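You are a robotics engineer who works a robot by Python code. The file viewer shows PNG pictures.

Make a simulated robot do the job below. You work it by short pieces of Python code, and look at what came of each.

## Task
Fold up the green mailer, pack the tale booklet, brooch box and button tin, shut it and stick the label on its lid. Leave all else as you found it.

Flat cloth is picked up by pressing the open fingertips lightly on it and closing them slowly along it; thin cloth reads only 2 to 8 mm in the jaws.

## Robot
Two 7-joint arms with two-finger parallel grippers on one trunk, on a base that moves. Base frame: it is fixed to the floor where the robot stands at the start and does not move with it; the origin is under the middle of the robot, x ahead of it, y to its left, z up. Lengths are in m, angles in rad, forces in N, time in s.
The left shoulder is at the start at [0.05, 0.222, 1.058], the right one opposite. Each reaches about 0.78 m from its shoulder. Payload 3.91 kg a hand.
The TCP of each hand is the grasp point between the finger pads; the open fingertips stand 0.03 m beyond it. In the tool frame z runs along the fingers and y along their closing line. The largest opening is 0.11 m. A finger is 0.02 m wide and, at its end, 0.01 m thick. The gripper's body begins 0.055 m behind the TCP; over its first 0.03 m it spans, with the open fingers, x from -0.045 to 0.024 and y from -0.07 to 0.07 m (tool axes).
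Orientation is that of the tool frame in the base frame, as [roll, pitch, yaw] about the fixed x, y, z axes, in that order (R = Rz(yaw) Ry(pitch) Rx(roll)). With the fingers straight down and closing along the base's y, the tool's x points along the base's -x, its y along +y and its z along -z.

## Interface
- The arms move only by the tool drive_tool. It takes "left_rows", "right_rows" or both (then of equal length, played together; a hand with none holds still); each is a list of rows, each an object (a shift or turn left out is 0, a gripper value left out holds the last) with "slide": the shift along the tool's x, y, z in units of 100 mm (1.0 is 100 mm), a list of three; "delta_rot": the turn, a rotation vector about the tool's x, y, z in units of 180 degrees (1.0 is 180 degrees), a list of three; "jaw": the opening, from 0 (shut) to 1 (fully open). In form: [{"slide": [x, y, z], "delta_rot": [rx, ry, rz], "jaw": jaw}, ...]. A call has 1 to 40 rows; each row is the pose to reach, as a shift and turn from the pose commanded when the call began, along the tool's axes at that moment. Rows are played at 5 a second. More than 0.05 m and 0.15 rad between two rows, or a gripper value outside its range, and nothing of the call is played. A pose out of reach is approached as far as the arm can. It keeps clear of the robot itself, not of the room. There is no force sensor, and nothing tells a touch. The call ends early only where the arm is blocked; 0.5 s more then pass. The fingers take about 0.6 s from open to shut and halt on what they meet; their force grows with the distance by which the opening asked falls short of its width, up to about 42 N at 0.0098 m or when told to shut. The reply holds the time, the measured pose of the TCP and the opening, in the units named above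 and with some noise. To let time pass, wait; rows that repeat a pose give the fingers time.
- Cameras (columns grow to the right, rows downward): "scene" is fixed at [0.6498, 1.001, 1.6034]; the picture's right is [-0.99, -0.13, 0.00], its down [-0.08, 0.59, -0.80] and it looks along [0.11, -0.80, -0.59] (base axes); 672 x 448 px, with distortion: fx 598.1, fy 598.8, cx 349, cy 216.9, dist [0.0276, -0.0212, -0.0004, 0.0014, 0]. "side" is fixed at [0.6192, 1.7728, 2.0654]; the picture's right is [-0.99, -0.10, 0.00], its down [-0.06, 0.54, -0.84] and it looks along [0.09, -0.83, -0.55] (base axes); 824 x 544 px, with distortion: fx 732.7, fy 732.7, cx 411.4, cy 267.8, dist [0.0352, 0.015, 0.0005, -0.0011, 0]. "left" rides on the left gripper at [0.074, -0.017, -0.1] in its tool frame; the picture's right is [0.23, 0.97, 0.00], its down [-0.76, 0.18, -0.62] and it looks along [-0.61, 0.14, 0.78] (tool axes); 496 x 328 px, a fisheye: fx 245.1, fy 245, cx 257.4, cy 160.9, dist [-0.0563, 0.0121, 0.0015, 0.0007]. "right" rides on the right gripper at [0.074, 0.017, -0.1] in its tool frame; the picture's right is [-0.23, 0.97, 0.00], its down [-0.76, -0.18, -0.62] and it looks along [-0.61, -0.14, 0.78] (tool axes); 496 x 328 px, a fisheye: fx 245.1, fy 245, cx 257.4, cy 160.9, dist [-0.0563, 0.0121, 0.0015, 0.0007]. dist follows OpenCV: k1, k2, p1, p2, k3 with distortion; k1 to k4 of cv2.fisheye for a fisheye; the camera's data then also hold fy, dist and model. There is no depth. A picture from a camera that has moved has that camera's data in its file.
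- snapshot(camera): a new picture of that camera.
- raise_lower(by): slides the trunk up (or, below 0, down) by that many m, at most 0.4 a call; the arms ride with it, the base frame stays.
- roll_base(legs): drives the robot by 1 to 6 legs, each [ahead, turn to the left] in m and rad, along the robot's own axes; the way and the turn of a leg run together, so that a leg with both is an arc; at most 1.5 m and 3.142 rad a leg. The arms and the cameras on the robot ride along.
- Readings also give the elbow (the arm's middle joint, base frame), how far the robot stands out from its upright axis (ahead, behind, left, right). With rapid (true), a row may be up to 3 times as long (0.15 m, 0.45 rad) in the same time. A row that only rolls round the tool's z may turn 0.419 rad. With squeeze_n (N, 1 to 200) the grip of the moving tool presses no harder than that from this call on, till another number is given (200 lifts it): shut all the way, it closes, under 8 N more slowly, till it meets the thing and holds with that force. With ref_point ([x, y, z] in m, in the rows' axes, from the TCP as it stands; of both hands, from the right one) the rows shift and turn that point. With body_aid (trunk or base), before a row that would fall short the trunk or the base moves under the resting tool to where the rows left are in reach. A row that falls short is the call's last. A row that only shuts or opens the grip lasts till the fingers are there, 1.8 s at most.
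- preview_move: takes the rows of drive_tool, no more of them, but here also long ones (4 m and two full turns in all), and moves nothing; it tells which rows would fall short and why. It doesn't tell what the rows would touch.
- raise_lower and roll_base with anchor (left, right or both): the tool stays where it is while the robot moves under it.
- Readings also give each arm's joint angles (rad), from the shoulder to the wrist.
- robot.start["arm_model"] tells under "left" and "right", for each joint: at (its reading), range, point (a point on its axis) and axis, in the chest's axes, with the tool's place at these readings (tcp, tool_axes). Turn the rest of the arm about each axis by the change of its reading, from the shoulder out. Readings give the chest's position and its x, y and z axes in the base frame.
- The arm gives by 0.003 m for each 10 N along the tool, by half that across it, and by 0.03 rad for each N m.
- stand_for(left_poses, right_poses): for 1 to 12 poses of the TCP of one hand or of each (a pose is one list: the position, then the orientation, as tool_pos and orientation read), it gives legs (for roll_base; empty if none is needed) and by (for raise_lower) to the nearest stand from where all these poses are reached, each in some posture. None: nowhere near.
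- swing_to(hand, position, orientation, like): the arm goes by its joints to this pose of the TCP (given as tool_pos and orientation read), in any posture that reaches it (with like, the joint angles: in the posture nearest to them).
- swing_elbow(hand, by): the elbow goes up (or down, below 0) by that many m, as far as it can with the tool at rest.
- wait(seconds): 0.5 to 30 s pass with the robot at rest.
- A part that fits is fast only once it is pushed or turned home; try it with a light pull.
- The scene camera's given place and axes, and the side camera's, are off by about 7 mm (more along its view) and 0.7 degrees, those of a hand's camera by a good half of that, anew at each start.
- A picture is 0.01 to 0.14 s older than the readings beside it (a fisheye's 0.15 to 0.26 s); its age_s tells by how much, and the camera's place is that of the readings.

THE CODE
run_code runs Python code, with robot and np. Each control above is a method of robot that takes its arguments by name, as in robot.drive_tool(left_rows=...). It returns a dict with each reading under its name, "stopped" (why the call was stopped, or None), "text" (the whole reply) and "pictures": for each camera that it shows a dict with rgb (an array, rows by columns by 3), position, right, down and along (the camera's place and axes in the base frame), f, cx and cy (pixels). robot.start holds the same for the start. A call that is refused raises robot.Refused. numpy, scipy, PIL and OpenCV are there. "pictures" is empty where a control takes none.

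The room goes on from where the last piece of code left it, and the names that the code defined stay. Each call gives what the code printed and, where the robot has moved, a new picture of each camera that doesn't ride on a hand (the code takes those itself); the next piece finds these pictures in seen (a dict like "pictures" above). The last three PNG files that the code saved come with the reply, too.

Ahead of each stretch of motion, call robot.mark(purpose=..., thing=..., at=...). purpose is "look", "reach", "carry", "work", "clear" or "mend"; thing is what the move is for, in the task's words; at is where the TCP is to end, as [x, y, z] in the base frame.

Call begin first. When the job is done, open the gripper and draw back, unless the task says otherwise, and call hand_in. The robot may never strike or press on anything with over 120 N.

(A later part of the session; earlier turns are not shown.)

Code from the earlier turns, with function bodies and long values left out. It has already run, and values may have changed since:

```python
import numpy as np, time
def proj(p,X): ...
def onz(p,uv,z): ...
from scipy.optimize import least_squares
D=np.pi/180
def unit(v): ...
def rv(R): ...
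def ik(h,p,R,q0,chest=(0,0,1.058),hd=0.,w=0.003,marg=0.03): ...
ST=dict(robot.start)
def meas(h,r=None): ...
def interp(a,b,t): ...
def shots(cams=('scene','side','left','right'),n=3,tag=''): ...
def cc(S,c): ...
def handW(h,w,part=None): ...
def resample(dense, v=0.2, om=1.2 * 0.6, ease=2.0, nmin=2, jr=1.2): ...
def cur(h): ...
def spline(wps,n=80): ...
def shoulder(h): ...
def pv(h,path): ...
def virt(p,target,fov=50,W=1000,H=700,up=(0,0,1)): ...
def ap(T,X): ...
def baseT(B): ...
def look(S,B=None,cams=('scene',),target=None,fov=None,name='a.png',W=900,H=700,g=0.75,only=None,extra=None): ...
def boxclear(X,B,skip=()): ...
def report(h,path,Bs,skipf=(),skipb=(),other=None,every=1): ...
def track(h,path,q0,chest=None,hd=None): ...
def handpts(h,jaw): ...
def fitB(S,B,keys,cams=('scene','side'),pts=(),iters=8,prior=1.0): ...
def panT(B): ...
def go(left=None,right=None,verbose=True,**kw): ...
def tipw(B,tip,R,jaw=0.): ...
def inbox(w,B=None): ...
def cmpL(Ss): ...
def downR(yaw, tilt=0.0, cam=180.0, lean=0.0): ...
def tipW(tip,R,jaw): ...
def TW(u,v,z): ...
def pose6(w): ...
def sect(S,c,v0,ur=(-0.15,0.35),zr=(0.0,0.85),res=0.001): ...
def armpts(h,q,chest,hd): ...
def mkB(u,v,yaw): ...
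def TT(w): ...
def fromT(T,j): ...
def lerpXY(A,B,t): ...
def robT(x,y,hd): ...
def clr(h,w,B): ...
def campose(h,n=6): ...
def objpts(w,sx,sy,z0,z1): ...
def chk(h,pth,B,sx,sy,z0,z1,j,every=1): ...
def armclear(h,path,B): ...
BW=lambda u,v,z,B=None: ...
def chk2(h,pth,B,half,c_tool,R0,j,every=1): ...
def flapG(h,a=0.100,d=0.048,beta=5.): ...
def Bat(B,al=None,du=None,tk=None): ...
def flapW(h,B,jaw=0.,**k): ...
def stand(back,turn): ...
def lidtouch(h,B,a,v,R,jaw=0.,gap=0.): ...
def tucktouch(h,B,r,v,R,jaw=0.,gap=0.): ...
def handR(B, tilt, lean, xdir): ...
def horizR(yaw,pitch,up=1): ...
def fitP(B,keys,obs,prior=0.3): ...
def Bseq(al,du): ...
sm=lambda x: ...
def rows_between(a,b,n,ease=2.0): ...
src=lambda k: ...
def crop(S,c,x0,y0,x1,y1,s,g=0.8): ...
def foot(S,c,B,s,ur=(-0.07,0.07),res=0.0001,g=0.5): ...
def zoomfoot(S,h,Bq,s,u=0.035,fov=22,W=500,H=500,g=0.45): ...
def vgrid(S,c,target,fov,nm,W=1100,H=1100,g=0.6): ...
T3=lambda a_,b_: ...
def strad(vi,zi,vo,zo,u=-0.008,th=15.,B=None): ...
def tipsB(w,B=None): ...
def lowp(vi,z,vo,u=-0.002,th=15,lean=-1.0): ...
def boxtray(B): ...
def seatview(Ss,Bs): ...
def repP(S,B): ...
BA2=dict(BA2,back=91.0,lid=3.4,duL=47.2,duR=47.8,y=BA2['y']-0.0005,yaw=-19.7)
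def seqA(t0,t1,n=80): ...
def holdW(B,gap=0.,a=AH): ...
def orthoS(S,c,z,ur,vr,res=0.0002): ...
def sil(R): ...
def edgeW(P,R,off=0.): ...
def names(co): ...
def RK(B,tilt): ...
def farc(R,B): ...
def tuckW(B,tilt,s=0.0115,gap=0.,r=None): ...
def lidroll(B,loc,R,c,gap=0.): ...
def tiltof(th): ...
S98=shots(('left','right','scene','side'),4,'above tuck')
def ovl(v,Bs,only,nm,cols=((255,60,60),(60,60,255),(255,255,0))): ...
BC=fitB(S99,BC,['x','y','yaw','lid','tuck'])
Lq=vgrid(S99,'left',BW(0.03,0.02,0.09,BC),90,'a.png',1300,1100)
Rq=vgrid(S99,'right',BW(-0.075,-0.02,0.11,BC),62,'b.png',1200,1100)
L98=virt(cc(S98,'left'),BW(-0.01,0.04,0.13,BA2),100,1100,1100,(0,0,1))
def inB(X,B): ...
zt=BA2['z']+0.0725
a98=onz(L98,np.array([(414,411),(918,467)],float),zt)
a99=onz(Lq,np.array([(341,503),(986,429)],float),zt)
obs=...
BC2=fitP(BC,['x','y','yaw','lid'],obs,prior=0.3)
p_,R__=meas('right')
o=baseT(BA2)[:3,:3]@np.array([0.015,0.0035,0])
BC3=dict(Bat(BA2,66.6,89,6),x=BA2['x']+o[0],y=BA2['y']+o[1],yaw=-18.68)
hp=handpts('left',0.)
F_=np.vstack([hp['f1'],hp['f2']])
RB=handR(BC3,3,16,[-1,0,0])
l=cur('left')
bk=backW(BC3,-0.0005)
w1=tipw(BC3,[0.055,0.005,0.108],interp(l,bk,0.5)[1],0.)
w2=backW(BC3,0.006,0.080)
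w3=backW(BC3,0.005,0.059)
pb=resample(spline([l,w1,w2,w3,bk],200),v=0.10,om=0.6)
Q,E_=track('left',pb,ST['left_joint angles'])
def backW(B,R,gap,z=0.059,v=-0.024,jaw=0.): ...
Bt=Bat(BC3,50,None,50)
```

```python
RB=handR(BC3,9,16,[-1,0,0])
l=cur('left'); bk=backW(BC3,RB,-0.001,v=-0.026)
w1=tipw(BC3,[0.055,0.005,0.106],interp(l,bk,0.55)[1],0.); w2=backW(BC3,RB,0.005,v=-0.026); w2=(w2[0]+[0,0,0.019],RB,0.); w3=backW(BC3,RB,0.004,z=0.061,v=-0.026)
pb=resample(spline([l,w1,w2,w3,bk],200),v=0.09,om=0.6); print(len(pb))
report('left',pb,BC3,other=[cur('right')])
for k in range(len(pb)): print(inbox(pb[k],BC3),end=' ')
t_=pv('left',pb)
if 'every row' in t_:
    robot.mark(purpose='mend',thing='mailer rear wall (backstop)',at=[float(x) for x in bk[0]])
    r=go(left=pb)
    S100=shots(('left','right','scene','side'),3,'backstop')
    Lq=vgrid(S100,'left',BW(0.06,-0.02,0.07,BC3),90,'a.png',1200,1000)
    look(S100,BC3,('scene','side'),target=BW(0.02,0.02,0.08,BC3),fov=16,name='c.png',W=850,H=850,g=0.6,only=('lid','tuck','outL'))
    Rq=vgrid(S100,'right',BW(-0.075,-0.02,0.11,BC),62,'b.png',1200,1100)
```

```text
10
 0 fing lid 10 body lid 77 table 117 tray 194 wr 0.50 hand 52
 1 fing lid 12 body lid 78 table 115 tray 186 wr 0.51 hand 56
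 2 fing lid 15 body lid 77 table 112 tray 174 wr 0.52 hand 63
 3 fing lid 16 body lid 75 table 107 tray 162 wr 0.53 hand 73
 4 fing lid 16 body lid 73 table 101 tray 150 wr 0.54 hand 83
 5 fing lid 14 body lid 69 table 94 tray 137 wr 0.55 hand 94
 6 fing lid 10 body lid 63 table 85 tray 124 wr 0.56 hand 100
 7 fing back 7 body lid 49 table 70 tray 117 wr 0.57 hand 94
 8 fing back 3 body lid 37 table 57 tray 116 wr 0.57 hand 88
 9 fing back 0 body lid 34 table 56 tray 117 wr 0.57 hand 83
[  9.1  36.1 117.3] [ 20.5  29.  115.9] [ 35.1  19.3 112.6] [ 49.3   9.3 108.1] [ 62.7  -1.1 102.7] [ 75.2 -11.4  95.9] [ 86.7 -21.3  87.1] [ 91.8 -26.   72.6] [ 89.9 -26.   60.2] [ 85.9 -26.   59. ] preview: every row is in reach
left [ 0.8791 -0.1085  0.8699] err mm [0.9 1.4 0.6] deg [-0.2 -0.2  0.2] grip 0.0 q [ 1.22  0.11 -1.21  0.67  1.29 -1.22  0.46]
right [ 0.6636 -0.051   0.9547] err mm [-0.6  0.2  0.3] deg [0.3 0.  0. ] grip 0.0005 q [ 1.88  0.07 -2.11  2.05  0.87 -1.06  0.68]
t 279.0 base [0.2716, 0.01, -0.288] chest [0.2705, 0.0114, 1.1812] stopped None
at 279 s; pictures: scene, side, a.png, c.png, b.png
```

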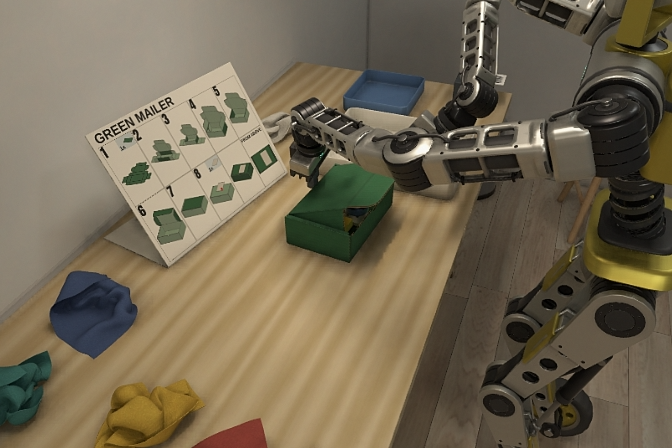

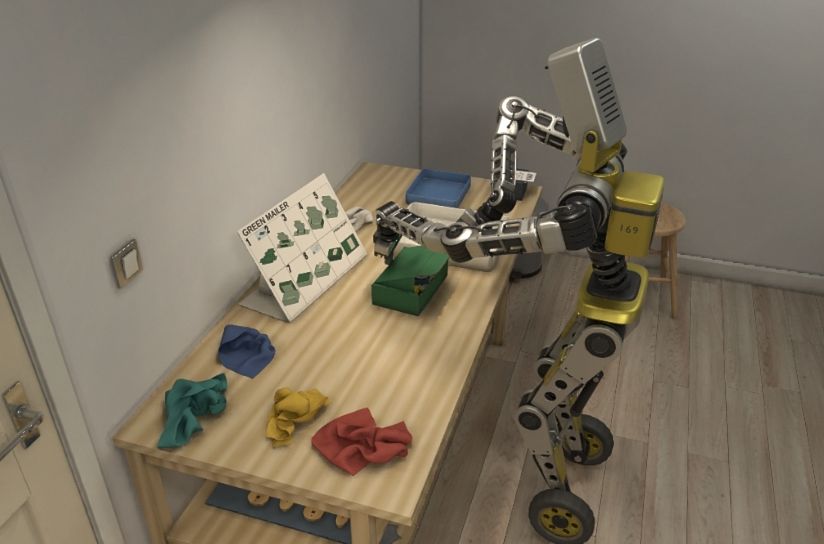

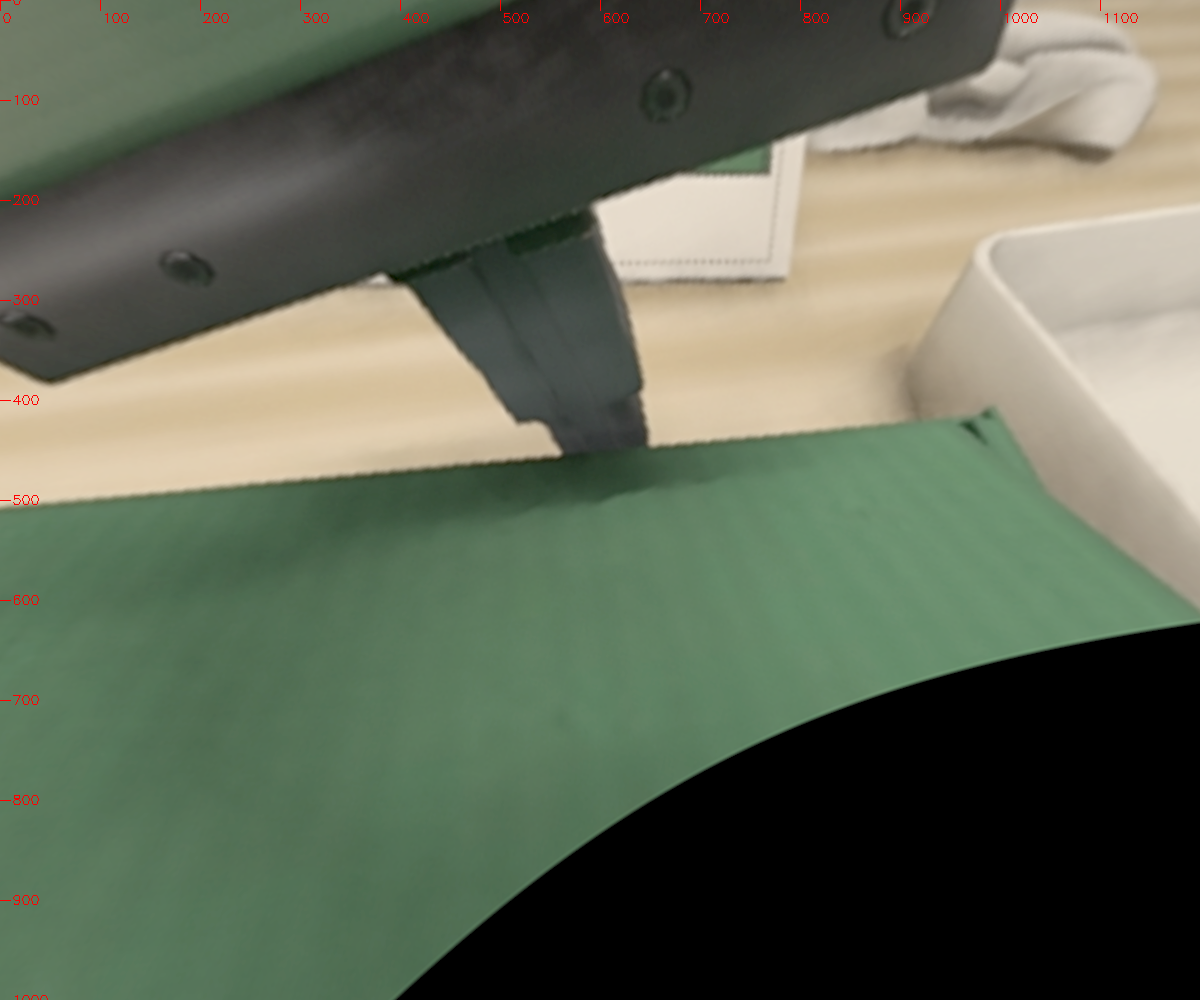

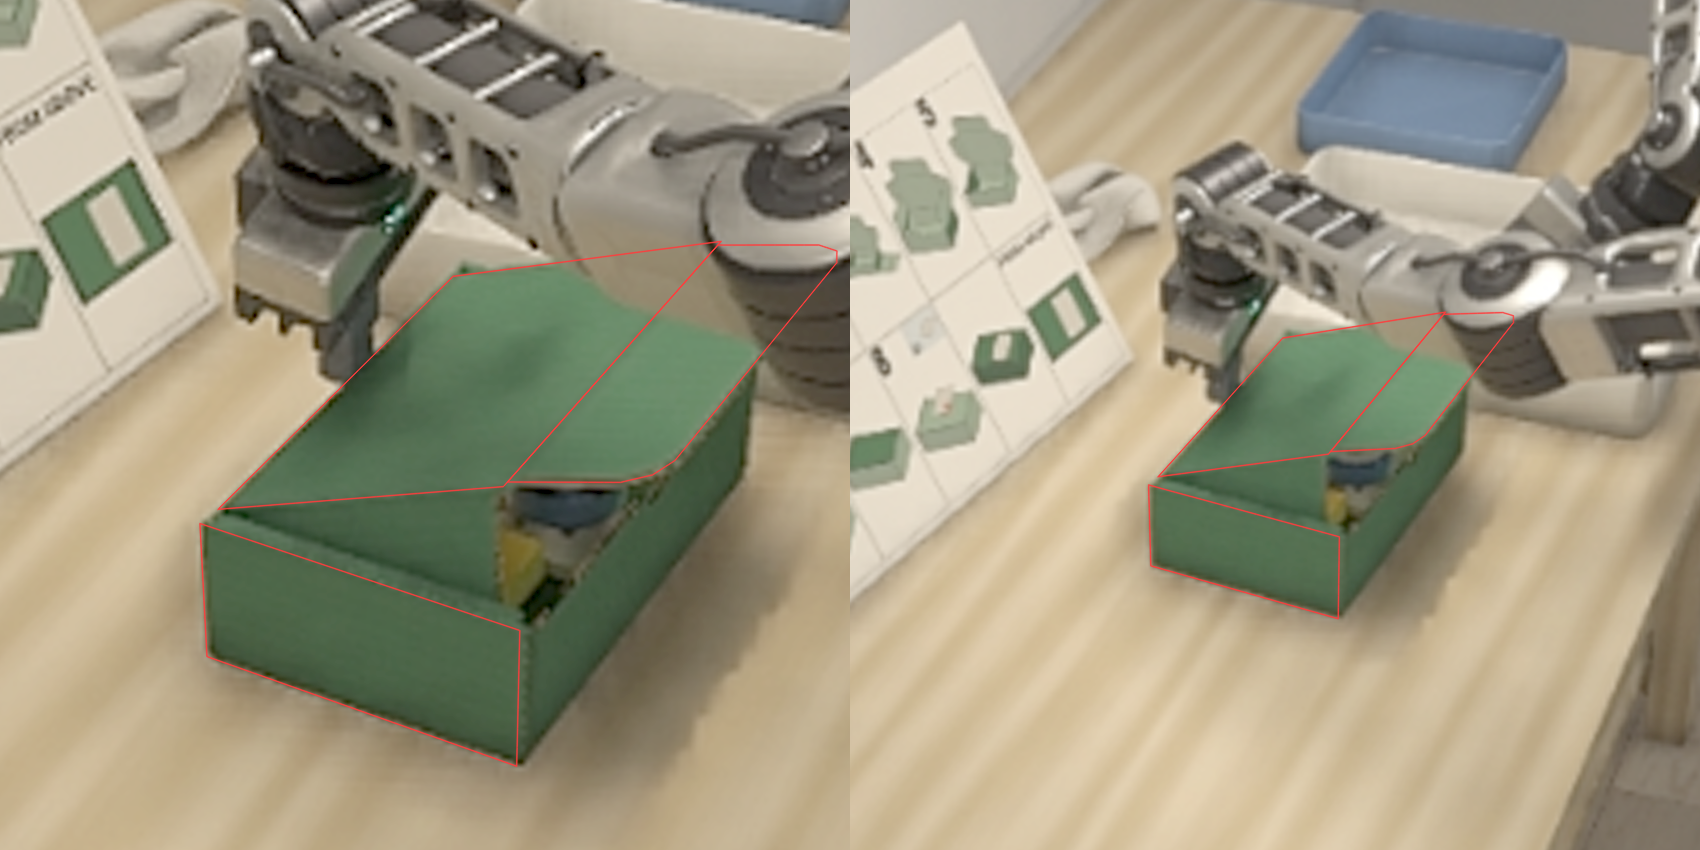

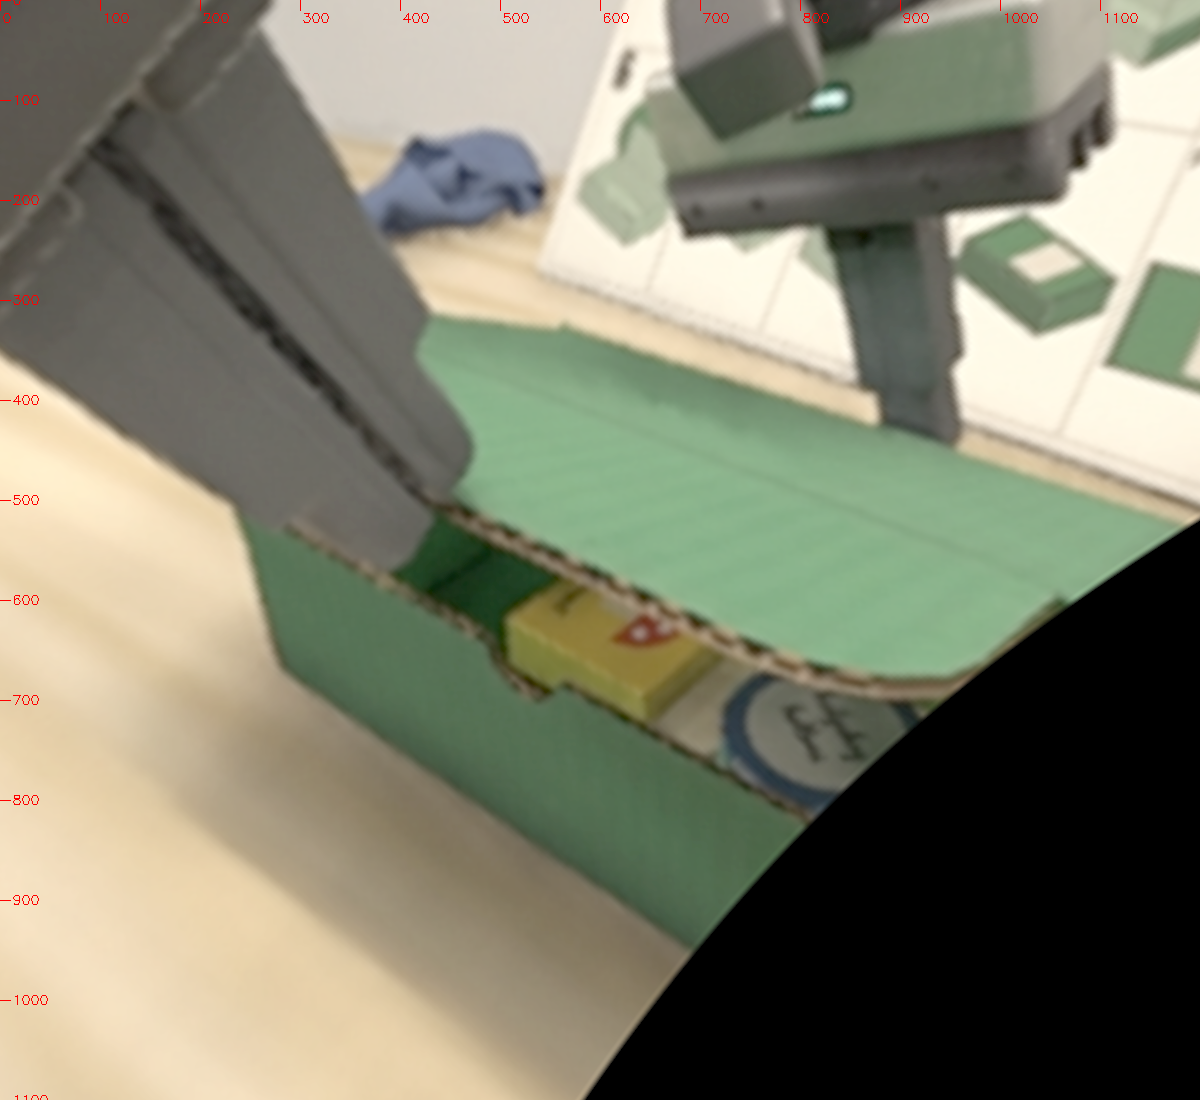

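```python
rr=cur('right'); VR=inbox(rr,BC3)[1]*1e-3; SS=0.008
w0=tuckW(BC3,35,SS); off=rr[0]-w0[0]; print((baseT(BC3)[:3,:3].T@off*1e3).round(1),VR)
def foldseq(tks):
    o=[];Bs=[]
    for t in tks:
        al=np.interp(t,[6,15,25,40,50,108],[66.6,64.6,62.2,59.8,59.3,59.3]); B=Bat(BC3,al,None,t); th=al+t
        tilt=np.interp(t,[6,45,75,108],[35,44,44,22])
        w=tuckW(B,tilt,SS); o.append((w[0]+off*np.interp(t,[6,60],[1,0.5]),w[1],0.)); Bs.append(B)
    return o,Bs
dense,Bs=foldseq(np.linspace(6,58,60))
pf=resample(dense,v=0.03,ease=1.5); print(len(pf),[inbox(w,BC3)[[0,2]].tolist() for w in pf])
report('right',dense[::15]+dense[-1:],Bs[::15]+Bs[-1:],skipf=('tuck','lid'),other=[cur('left')])
t_=pv('right',pf)
if 'every row' in t_:
    robot.mark(purpose='work',thing='mailer tuck flap',at=[float(x) for x in pf[-1][0]])
    r=go(right=pf)
    S101=shots(('left','right','scene','side'),3,'tuck buckled')
    Rq=vgrid(S101,'right',BW(-0.075,-0.02,0.11,BC3),66,'b.png',1200,1100); ovl(Rq,[Bs[-1]],('lid','tuck','front'),'b.png')
    look(S101,Bs[-1],('scene','side'),target=BW(0.0,0.02,0.08,BC3),fov=16,name='c.png',W=850,H=850,g=0.6,only=('lid','tuck','outL'))
```

```text
[ 1.6  0.3 -1.7] -0.0233
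8 [[-123.7, 147.4], [-122.3, 142.9], [-120.8, 138.0], [-118.7, 133.2], [-117.2, 128.1], [-115.3, 122.9], [-113.2, 117.8], [-112.4, 116.1]]
 0 fing front 86 body tuck 77 table 142 tray 155 wr 0.34 hand 84
 1 fing front 82 body tuck 77 table 138 tray 148 wr 0.34 hand 85
 2 fing front 75 body tuck 78 table 131 tray 139 wr 0.34 hand 86
 3 fing front 65 body tuck 78 table 121 tray 127 wr 0.34 hand 87
 4 fing front 53 body tuck 79 table 109 tray 116 wr 0.35 hand 91
preview: every row is in reach
left [ 0.8813 -0.109   0.871 ] err mm [3.1 0.9 1.7] deg [-0.1 -0.8  0.3] grip 0.0 q [ 1.22  0.11 -1.24  0.66  1.31 -1.19  0.46]
right [ 0.6671 -0.05    0.9201] err mm [-4.4  2.9  1.2] deg [0.2 0.6 0. ] grip 0.0001 q [ 1.79 -0.04 -2.22  2.01  0.65 -1.18  0.83]
t 280.9 base [0.2717, 0.01, -0.288] chest [0.2705, 0.0122, 1.1842] stopped None
at 281 s; pictures: scene, side, b.png, c.png
```

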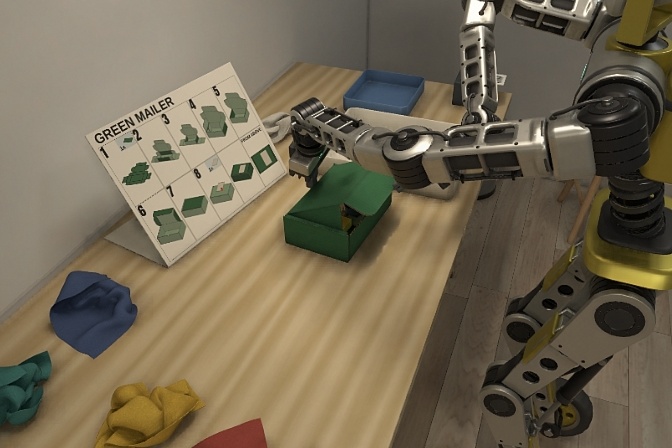

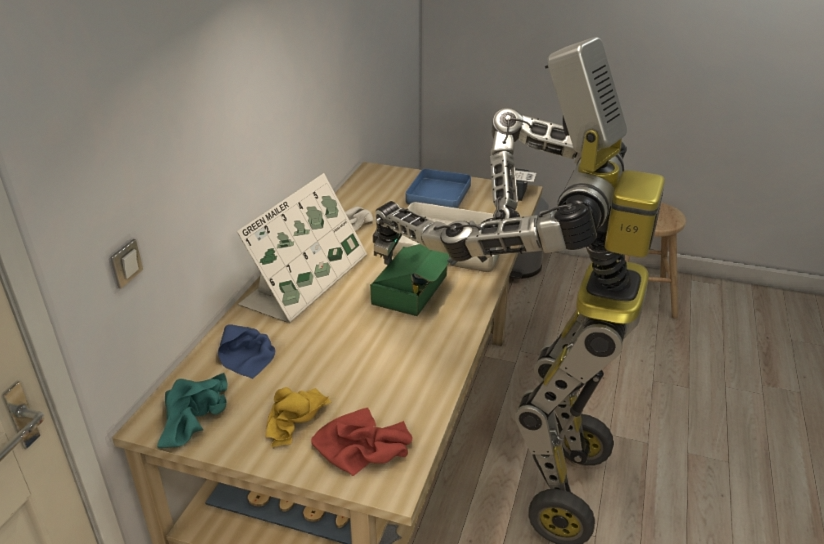

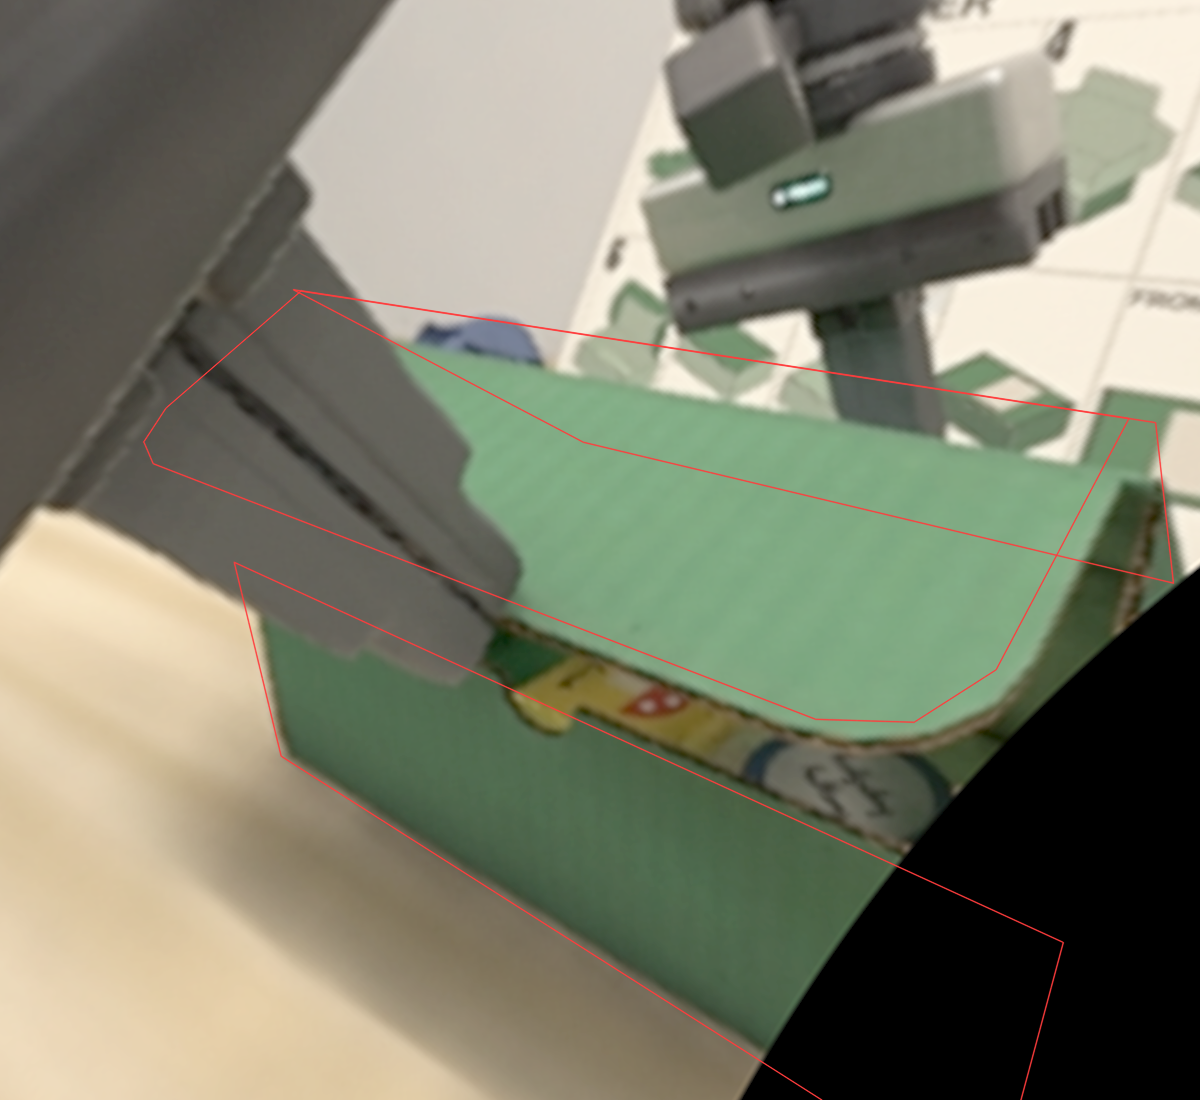

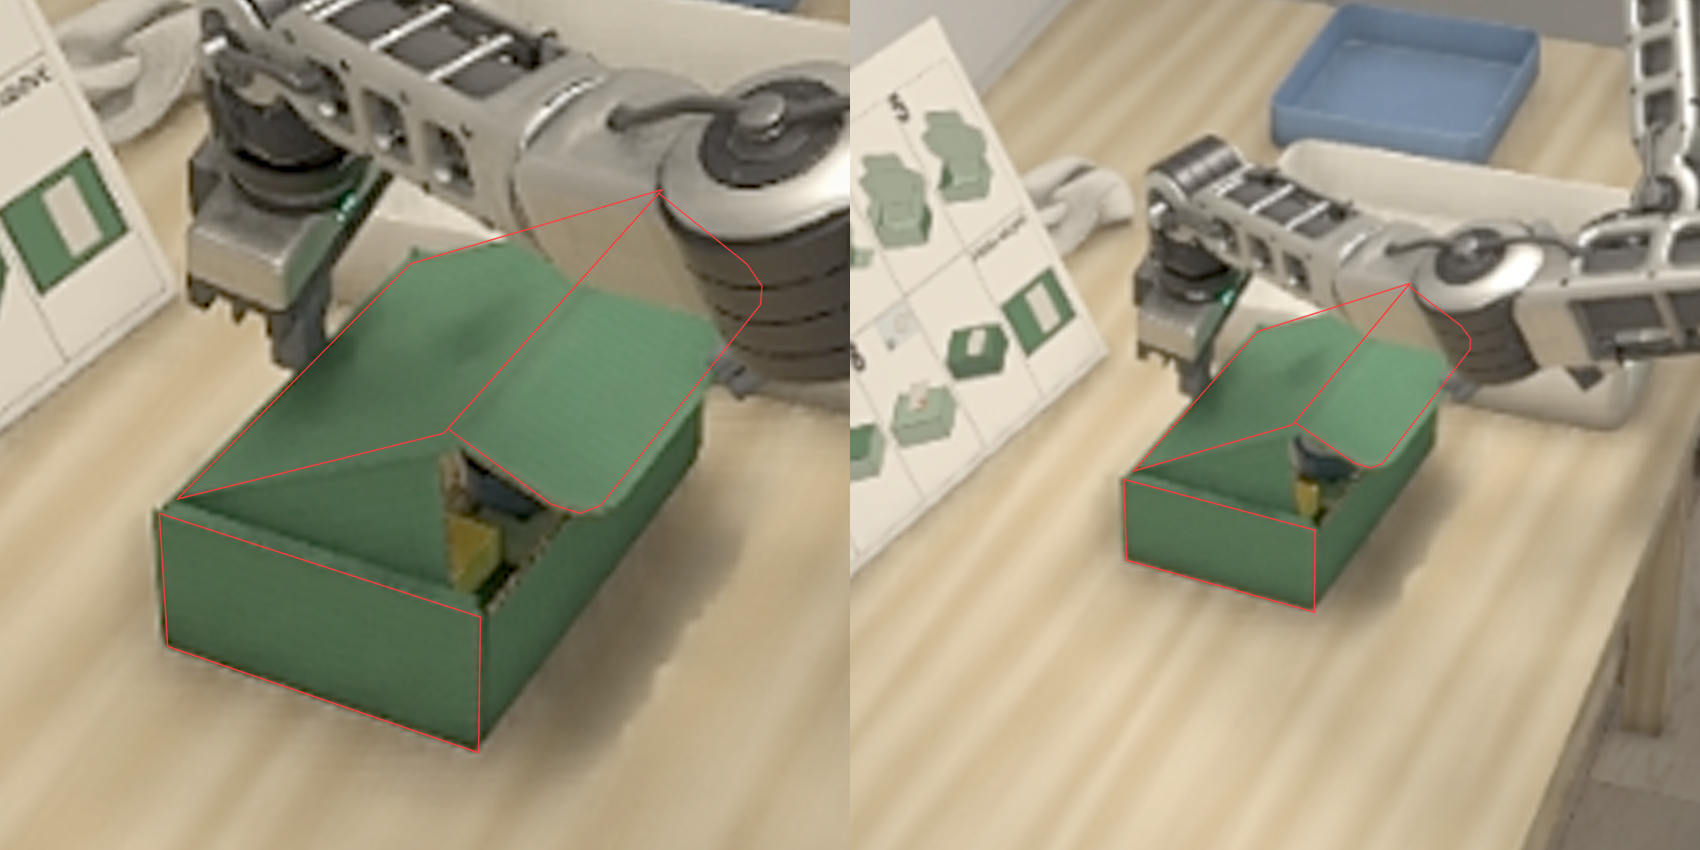

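```python
BD=fitB(S101,Bat(BC3,64,None,46),['x','y','yaw','lid','tuck','back'])
Rq=vgrid(S101,'right',BW(-0.075,-0.02,0.11,BC3),66,'b.png',1200,1100)
Lq=vgrid(S101,'left',BW(0.06,-0.02,0.07,BC3),90,'a.png',1200,1000)
L100=virt(cc(S100,'left'),BW(0.06,-0.02,0.07,BC3),90,1200,1000,(0,0,1))
print(inB(onz(L100,np.array([(993,408),(0,506)],float),zt),BC3))
p_,R__=meas('right'); print('seam',inB(p_+R__@np.array([0.01,0,0.03]),BC3))
ovl(Rq,[BD],('lid','tuck','front'),'c.png')
```

```text
{'x': (0.809, 0.0003), 'y': (-0.0716, 0.0005), 'yaw': (-18.0, 0.2), 'lid': (58.7, 2.0), 'tuck': (46.1, 13.7), 'back': (93.7, 0.5)}
[[  74.  -116.7   72.5]
 [  71.3  109.    72.5]]
seam [[-116.2  -31.5  115.4]]
at 281 s; pictures: b.png, a.png, c.png
```

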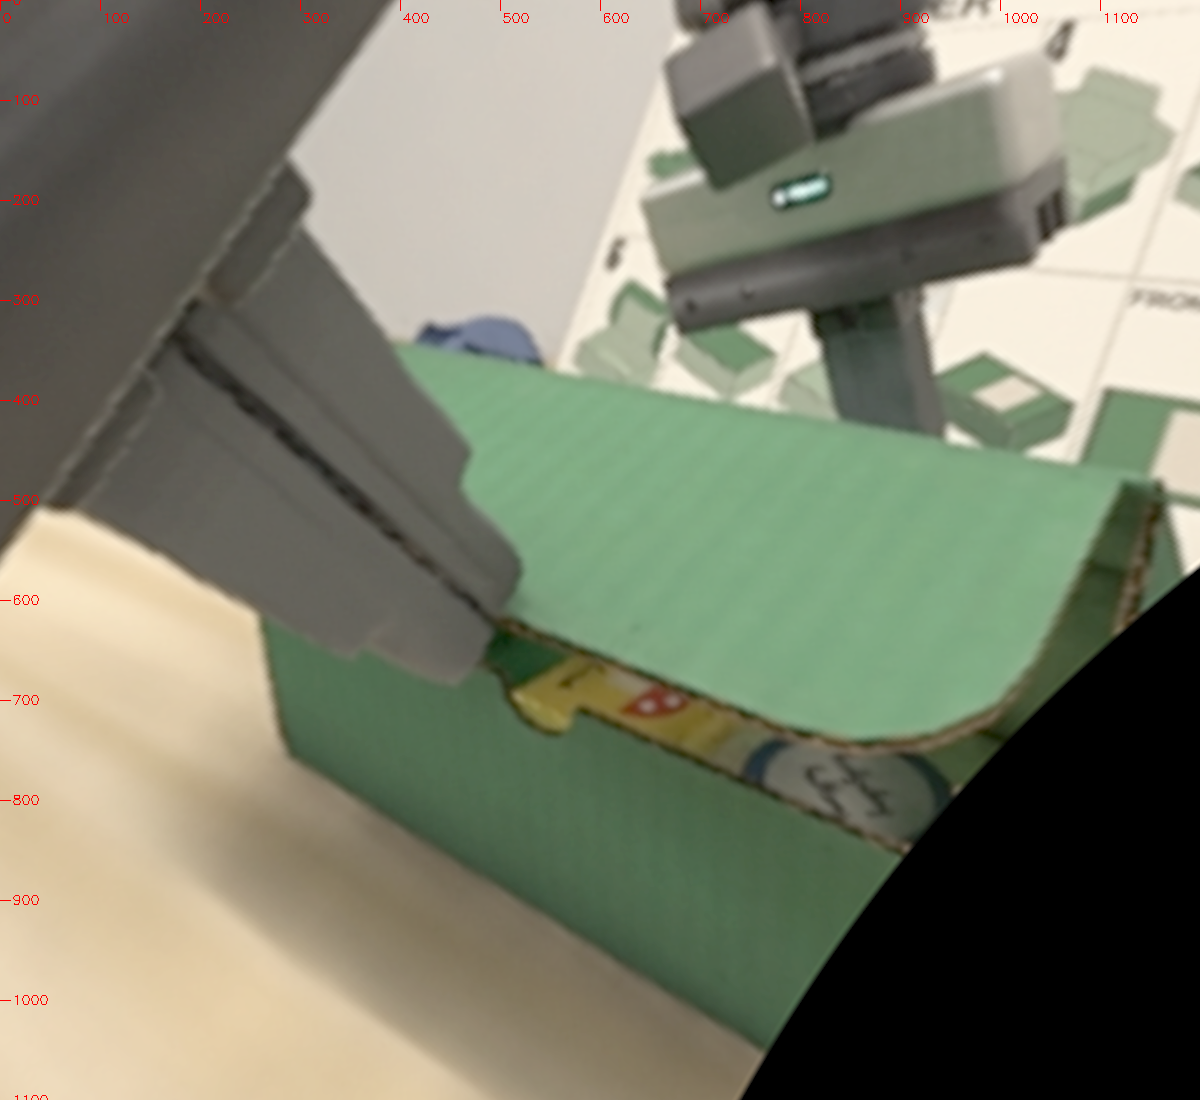

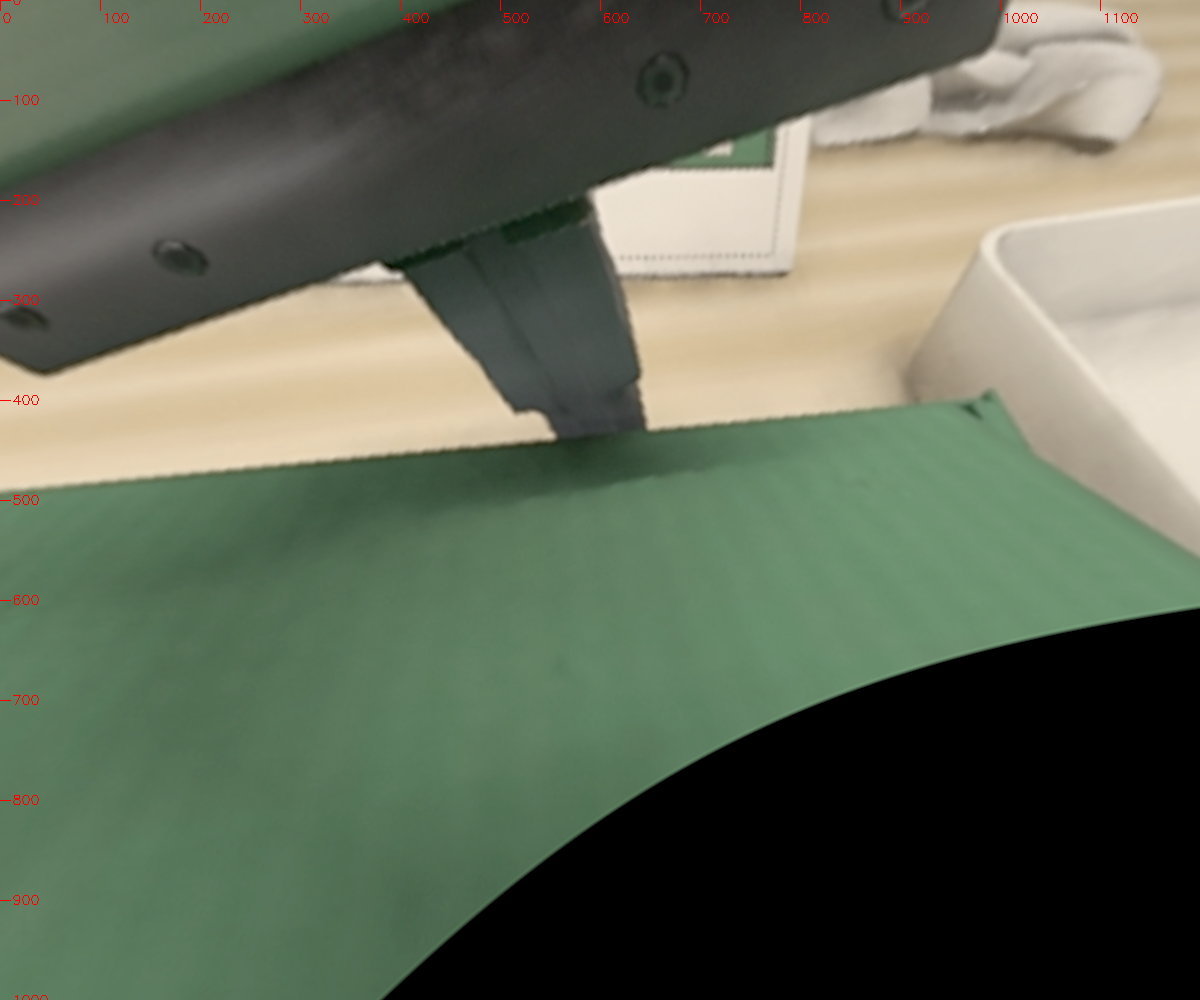

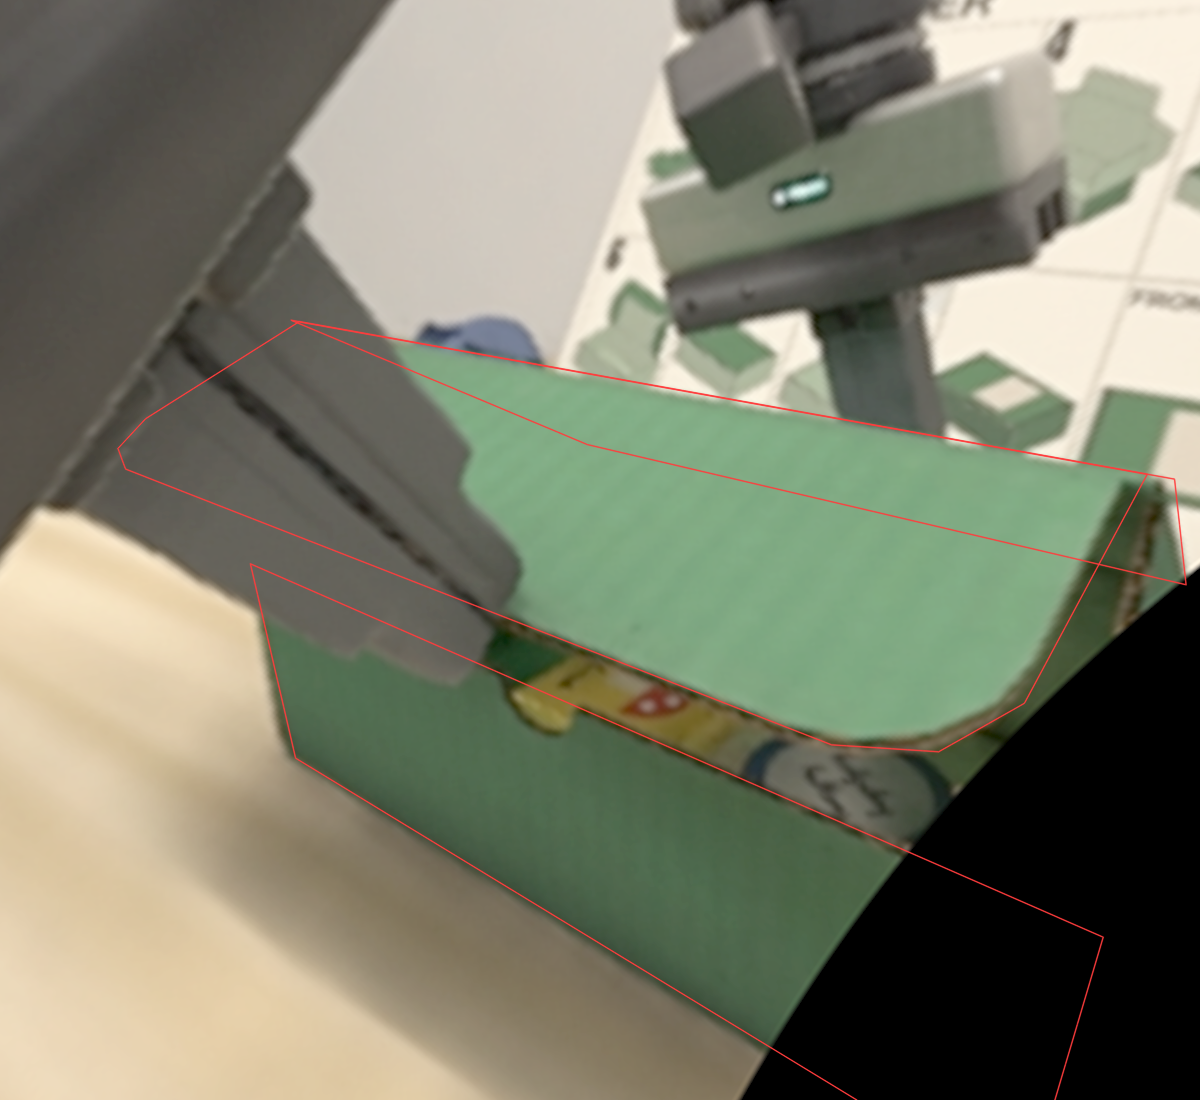

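```python
print(inB(onz(Lq,np.array([(991,392),(0,491)],float),zt),BC3))
def shiftB(B,du,dv=0.,dyaw=0.):
    o=baseT(B)[:3,:3]@np.array([du,dv,0]); return dict(B,x=B['x']+o[0],y=B['y']+o[1],yaw=B['yaw']+dyaw)
def linedist(p,T,a,b,uv):
    q=proj(p,ap(T,np.array([a,b])*1e-3)); d=unit(q[1]-q[0]); e=np.array(uv)-q[0]; return d[0]*e[1]-d[1]*e[0]
def fitL(B,keys,pts,lines,prior):
    def mk(x):
        d=dict(zip(keys,x)); Bn=shiftB(B,d.pop('du',0)*1e-3,d.pop('dv',0)*1e-3,d.pop('dyaw',0)); Bn['z']=B['z']+d.pop('dz',0)*1e-3
        for k,v in d.items(): Bn[k]=B[k]+v
        return Bn
    def res(x):
        T=panT(mk(x)); o=[(proj(p,ap(T[n],np.array(loc)*1e-3))[0]-uv)/4 for p,uv,n,loc in pts]+[[linedist(p,T[n],a,b,uv)/3] for p,uv,n,a,b in lines]
        return np.r_[np.concatenate(o),x/np.array(prior)]
    r=least_squares(res,np.zeros(len(keys))); print(dict(zip(keys,r.x.round(1).tolist())),(r.fun[:-len(keys)]*4).round().tolist()); return mk(r.x)
CRE=('lid',(290.5,-100,-1.15),(290.5,100,-1.15)); TIP=('tuck',(355.5,-80,0),(355.5,80,0)); FT=('front',(-145,-100,0),(-145,100,0)); FB=('front',(-73,-100,-1.15),(-73,100,-1.15))
B0_=Bat(BC3,63,None,45)
BD=fitL(B0_,['du','dv','dyaw','lid','tuck','front','dz'],[(Rq,(1125,482),'tuck',(291.5,-101,-1.15)),(Rq,(289,753),'front',(-73,113.5,-1.15))],
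   [(Rq,(400,343))+CRE,(Rq,(1080,465))+CRE,(Rq,(520,627))+TIP,(Rq,(780,726))+TIP,(Rq,(600,716))+FT,(Rq,(900,848))+FT,(Rq,(760,1047))+FB],[5,2,1,10,10,2,1.5])
print(BD['lid']+1,BD['tuck'],'tip',inB(ap(panT(BD)['tuck'],[0.3555,0,0]),BC3))
ovl(Rq,[BD],('lid','tuck','front'),'c.png')
```

```text
[[  78.1 -117.    72.5]
 [  75.6  108.7   72.5]]
{'du': 4.2, 'dv': -1.2, 'dyaw': 0.5, 'lid': 0.8, 'tuck': -0.8, 'front': -0.5, 'dz': 0.3} [-0.0, -2.0, -1.0, 2.0, -2.0, 2.0, -3.0, 2.0, -0.0, -0.0, -0.0]
63.76032224601027 44.20372080794007 tip [[-115.    -2.1  115.8]]
at 281 s; pictures: c.png
```

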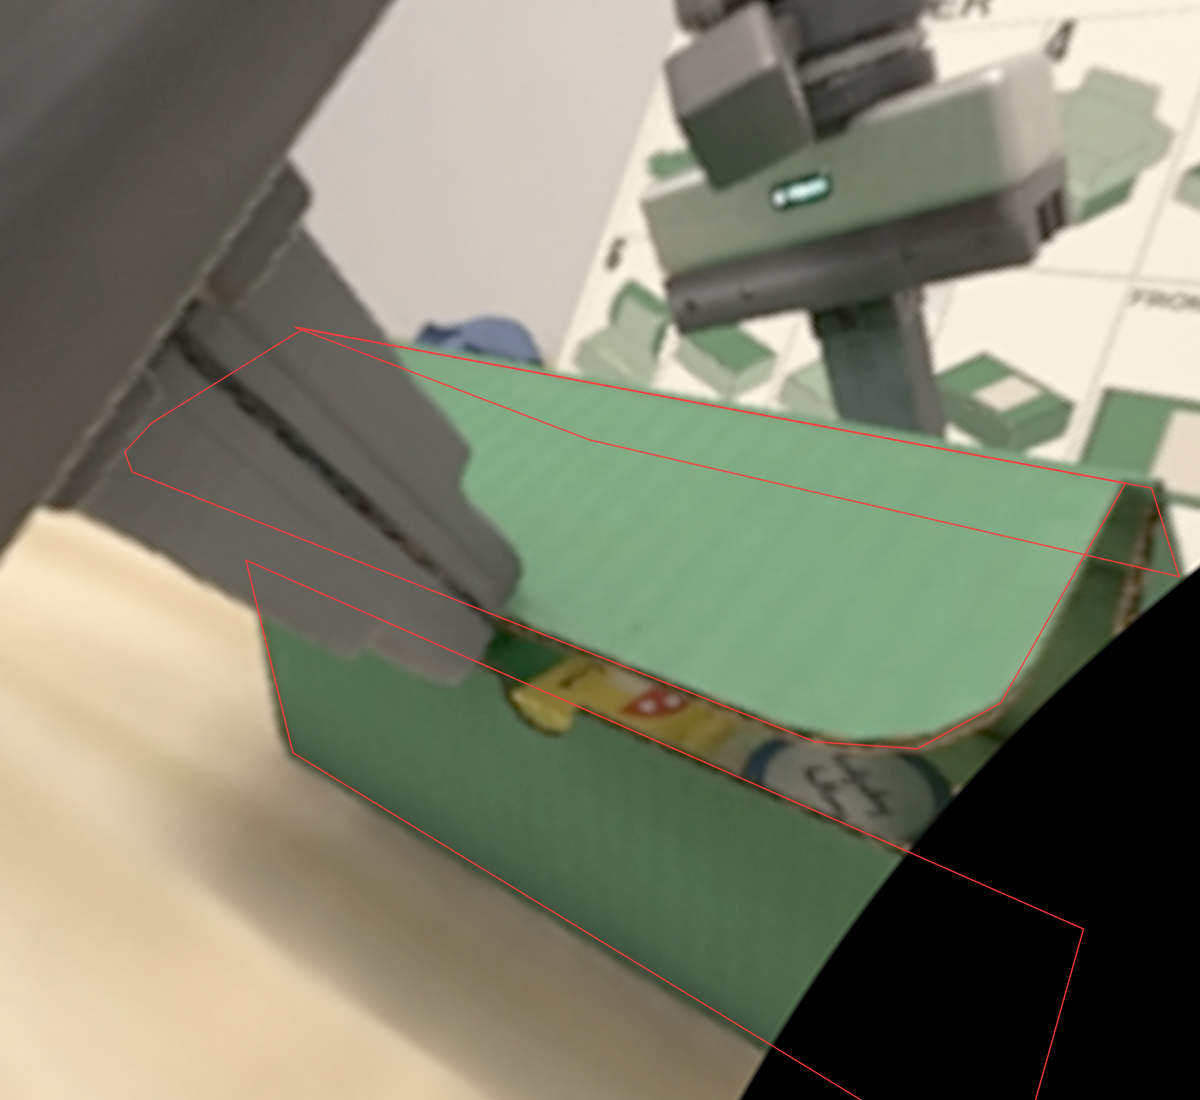

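```python
rr=cur('right'); VR=inbox(rr,BD)[1]*1e-3
w0=tuckW(BD,44,SS); off=rr[0]-w0[0]; print((baseT(BD)[:3,:3].T@off*1e3).round(1),VR,rv(rr[1]@w0[1].T)/D)
def foldseq2(tks):
    o=[];Bs=[]
    for t in tks:
        al=np.interp(t,[44.2,60,75,108],[63.76,61.5,60,59.5]); B=Bat(BD,al,None,t)
        tilt=np.interp(t,[44,74,106],[44,44,25])
        w=tuckW(B,tilt,SS); o.append((w[0]+off*np.interp(t,[44,80,106],[1,0.65,0.5]),w[1],0.)); Bs.append(B)
    return o,Bs
dense,Bs=foldseq2(np.linspace(44.2,105,70))
pf=resample(dense,v=0.04,om=0.35,ease=1.5); print(len(pf),[inbox(w,BD)[[0,2]].tolist() for w in pf])
report('right',dense[::12]+dense[-1:],Bs[::12]+Bs[-1:],skipf=('tuck','lid'),other=[cur('left')])
t_=pv('right',pf)
if 'every row' in t_:
    robot.mark(purpose='work',thing='mailer tuck flap',at=[float(x) for x in pf[-1][0]])
    r=go(right=pf)
    S102=shots(('left','right','scene','side'),3,'tuck 105')
    Rq=vgrid(S102,'right',BW(-0.065,-0.03,0.09,BD),72,'a.png',1200,1100); ovl(Rq,[Bs[-1]],('lid','tuck','front'),'b.png')
    look(S102,Bs[-1],('scene','side'),target=BW(-0.01,0.05,0.08,BD),fov=13,name='c.png',W=850,H=850,g=0.6,only=('lid','tuck','outL'))
```

```text
[ 5.7  0.1 -1.1] -0.021 [-0.         -0.         -0.45926929]
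10 [[-115.5, 113.9], [-110.7, 108.6], [-105.6, 103.7], [-100.0, 99.3], [-96.2, 96.2], [-92.1, 93.5], [-87.6, 91.2], [-82.8, 89.5], [-77.7, 88.3], [-75.9, 88.0]]
 0 fing front 55 body tuck 75 table 109 tray 116 wr 0.35 hand 91
 1 fing front 47 body tuck 75 table 103 tray 110 wr 0.36 hand 91
 2 fing front 39 body tuck 76 table 97 tray 104 wr 0.36 hand 89
 3 fing front 29 body tuck 73 table 91 tray 100 wr 0.37 hand 82
 4 fing front 21 body tuck 57 table 87 tray 101 wr 0.38 hand 63
 5 fing front 14 body tuck 42 table 84 tray 103 wr 0.40 hand 43
 6 fing front 10 body tuck 33 table 83 tray 105 wr 0.41 hand 27
preview: every row is in reach
left [ 0.8798 -0.1089  0.8699] err mm [1.6 1.  0.6] deg [-0.  -0.4  0.2] grip 0.0 q [ 1.23  0.11 -1.24  0.66  1.32 -1.2   0.46]
right [ 0.7148 -0.0687  0.8959] err mm [-2.5  1.  -0.2] deg [0.1 0.2 0.1] grip 0.0005 q [ 1.76  0.1  -2.2   1.75  1.02 -0.75  0.39]
t 283.4 base [0.2716, 0.01, -0.288] chest [0.2703, 0.0115, 1.1833] stopped None
at 283 s; pictures: scene, side, a.png, b.png, c.png
```

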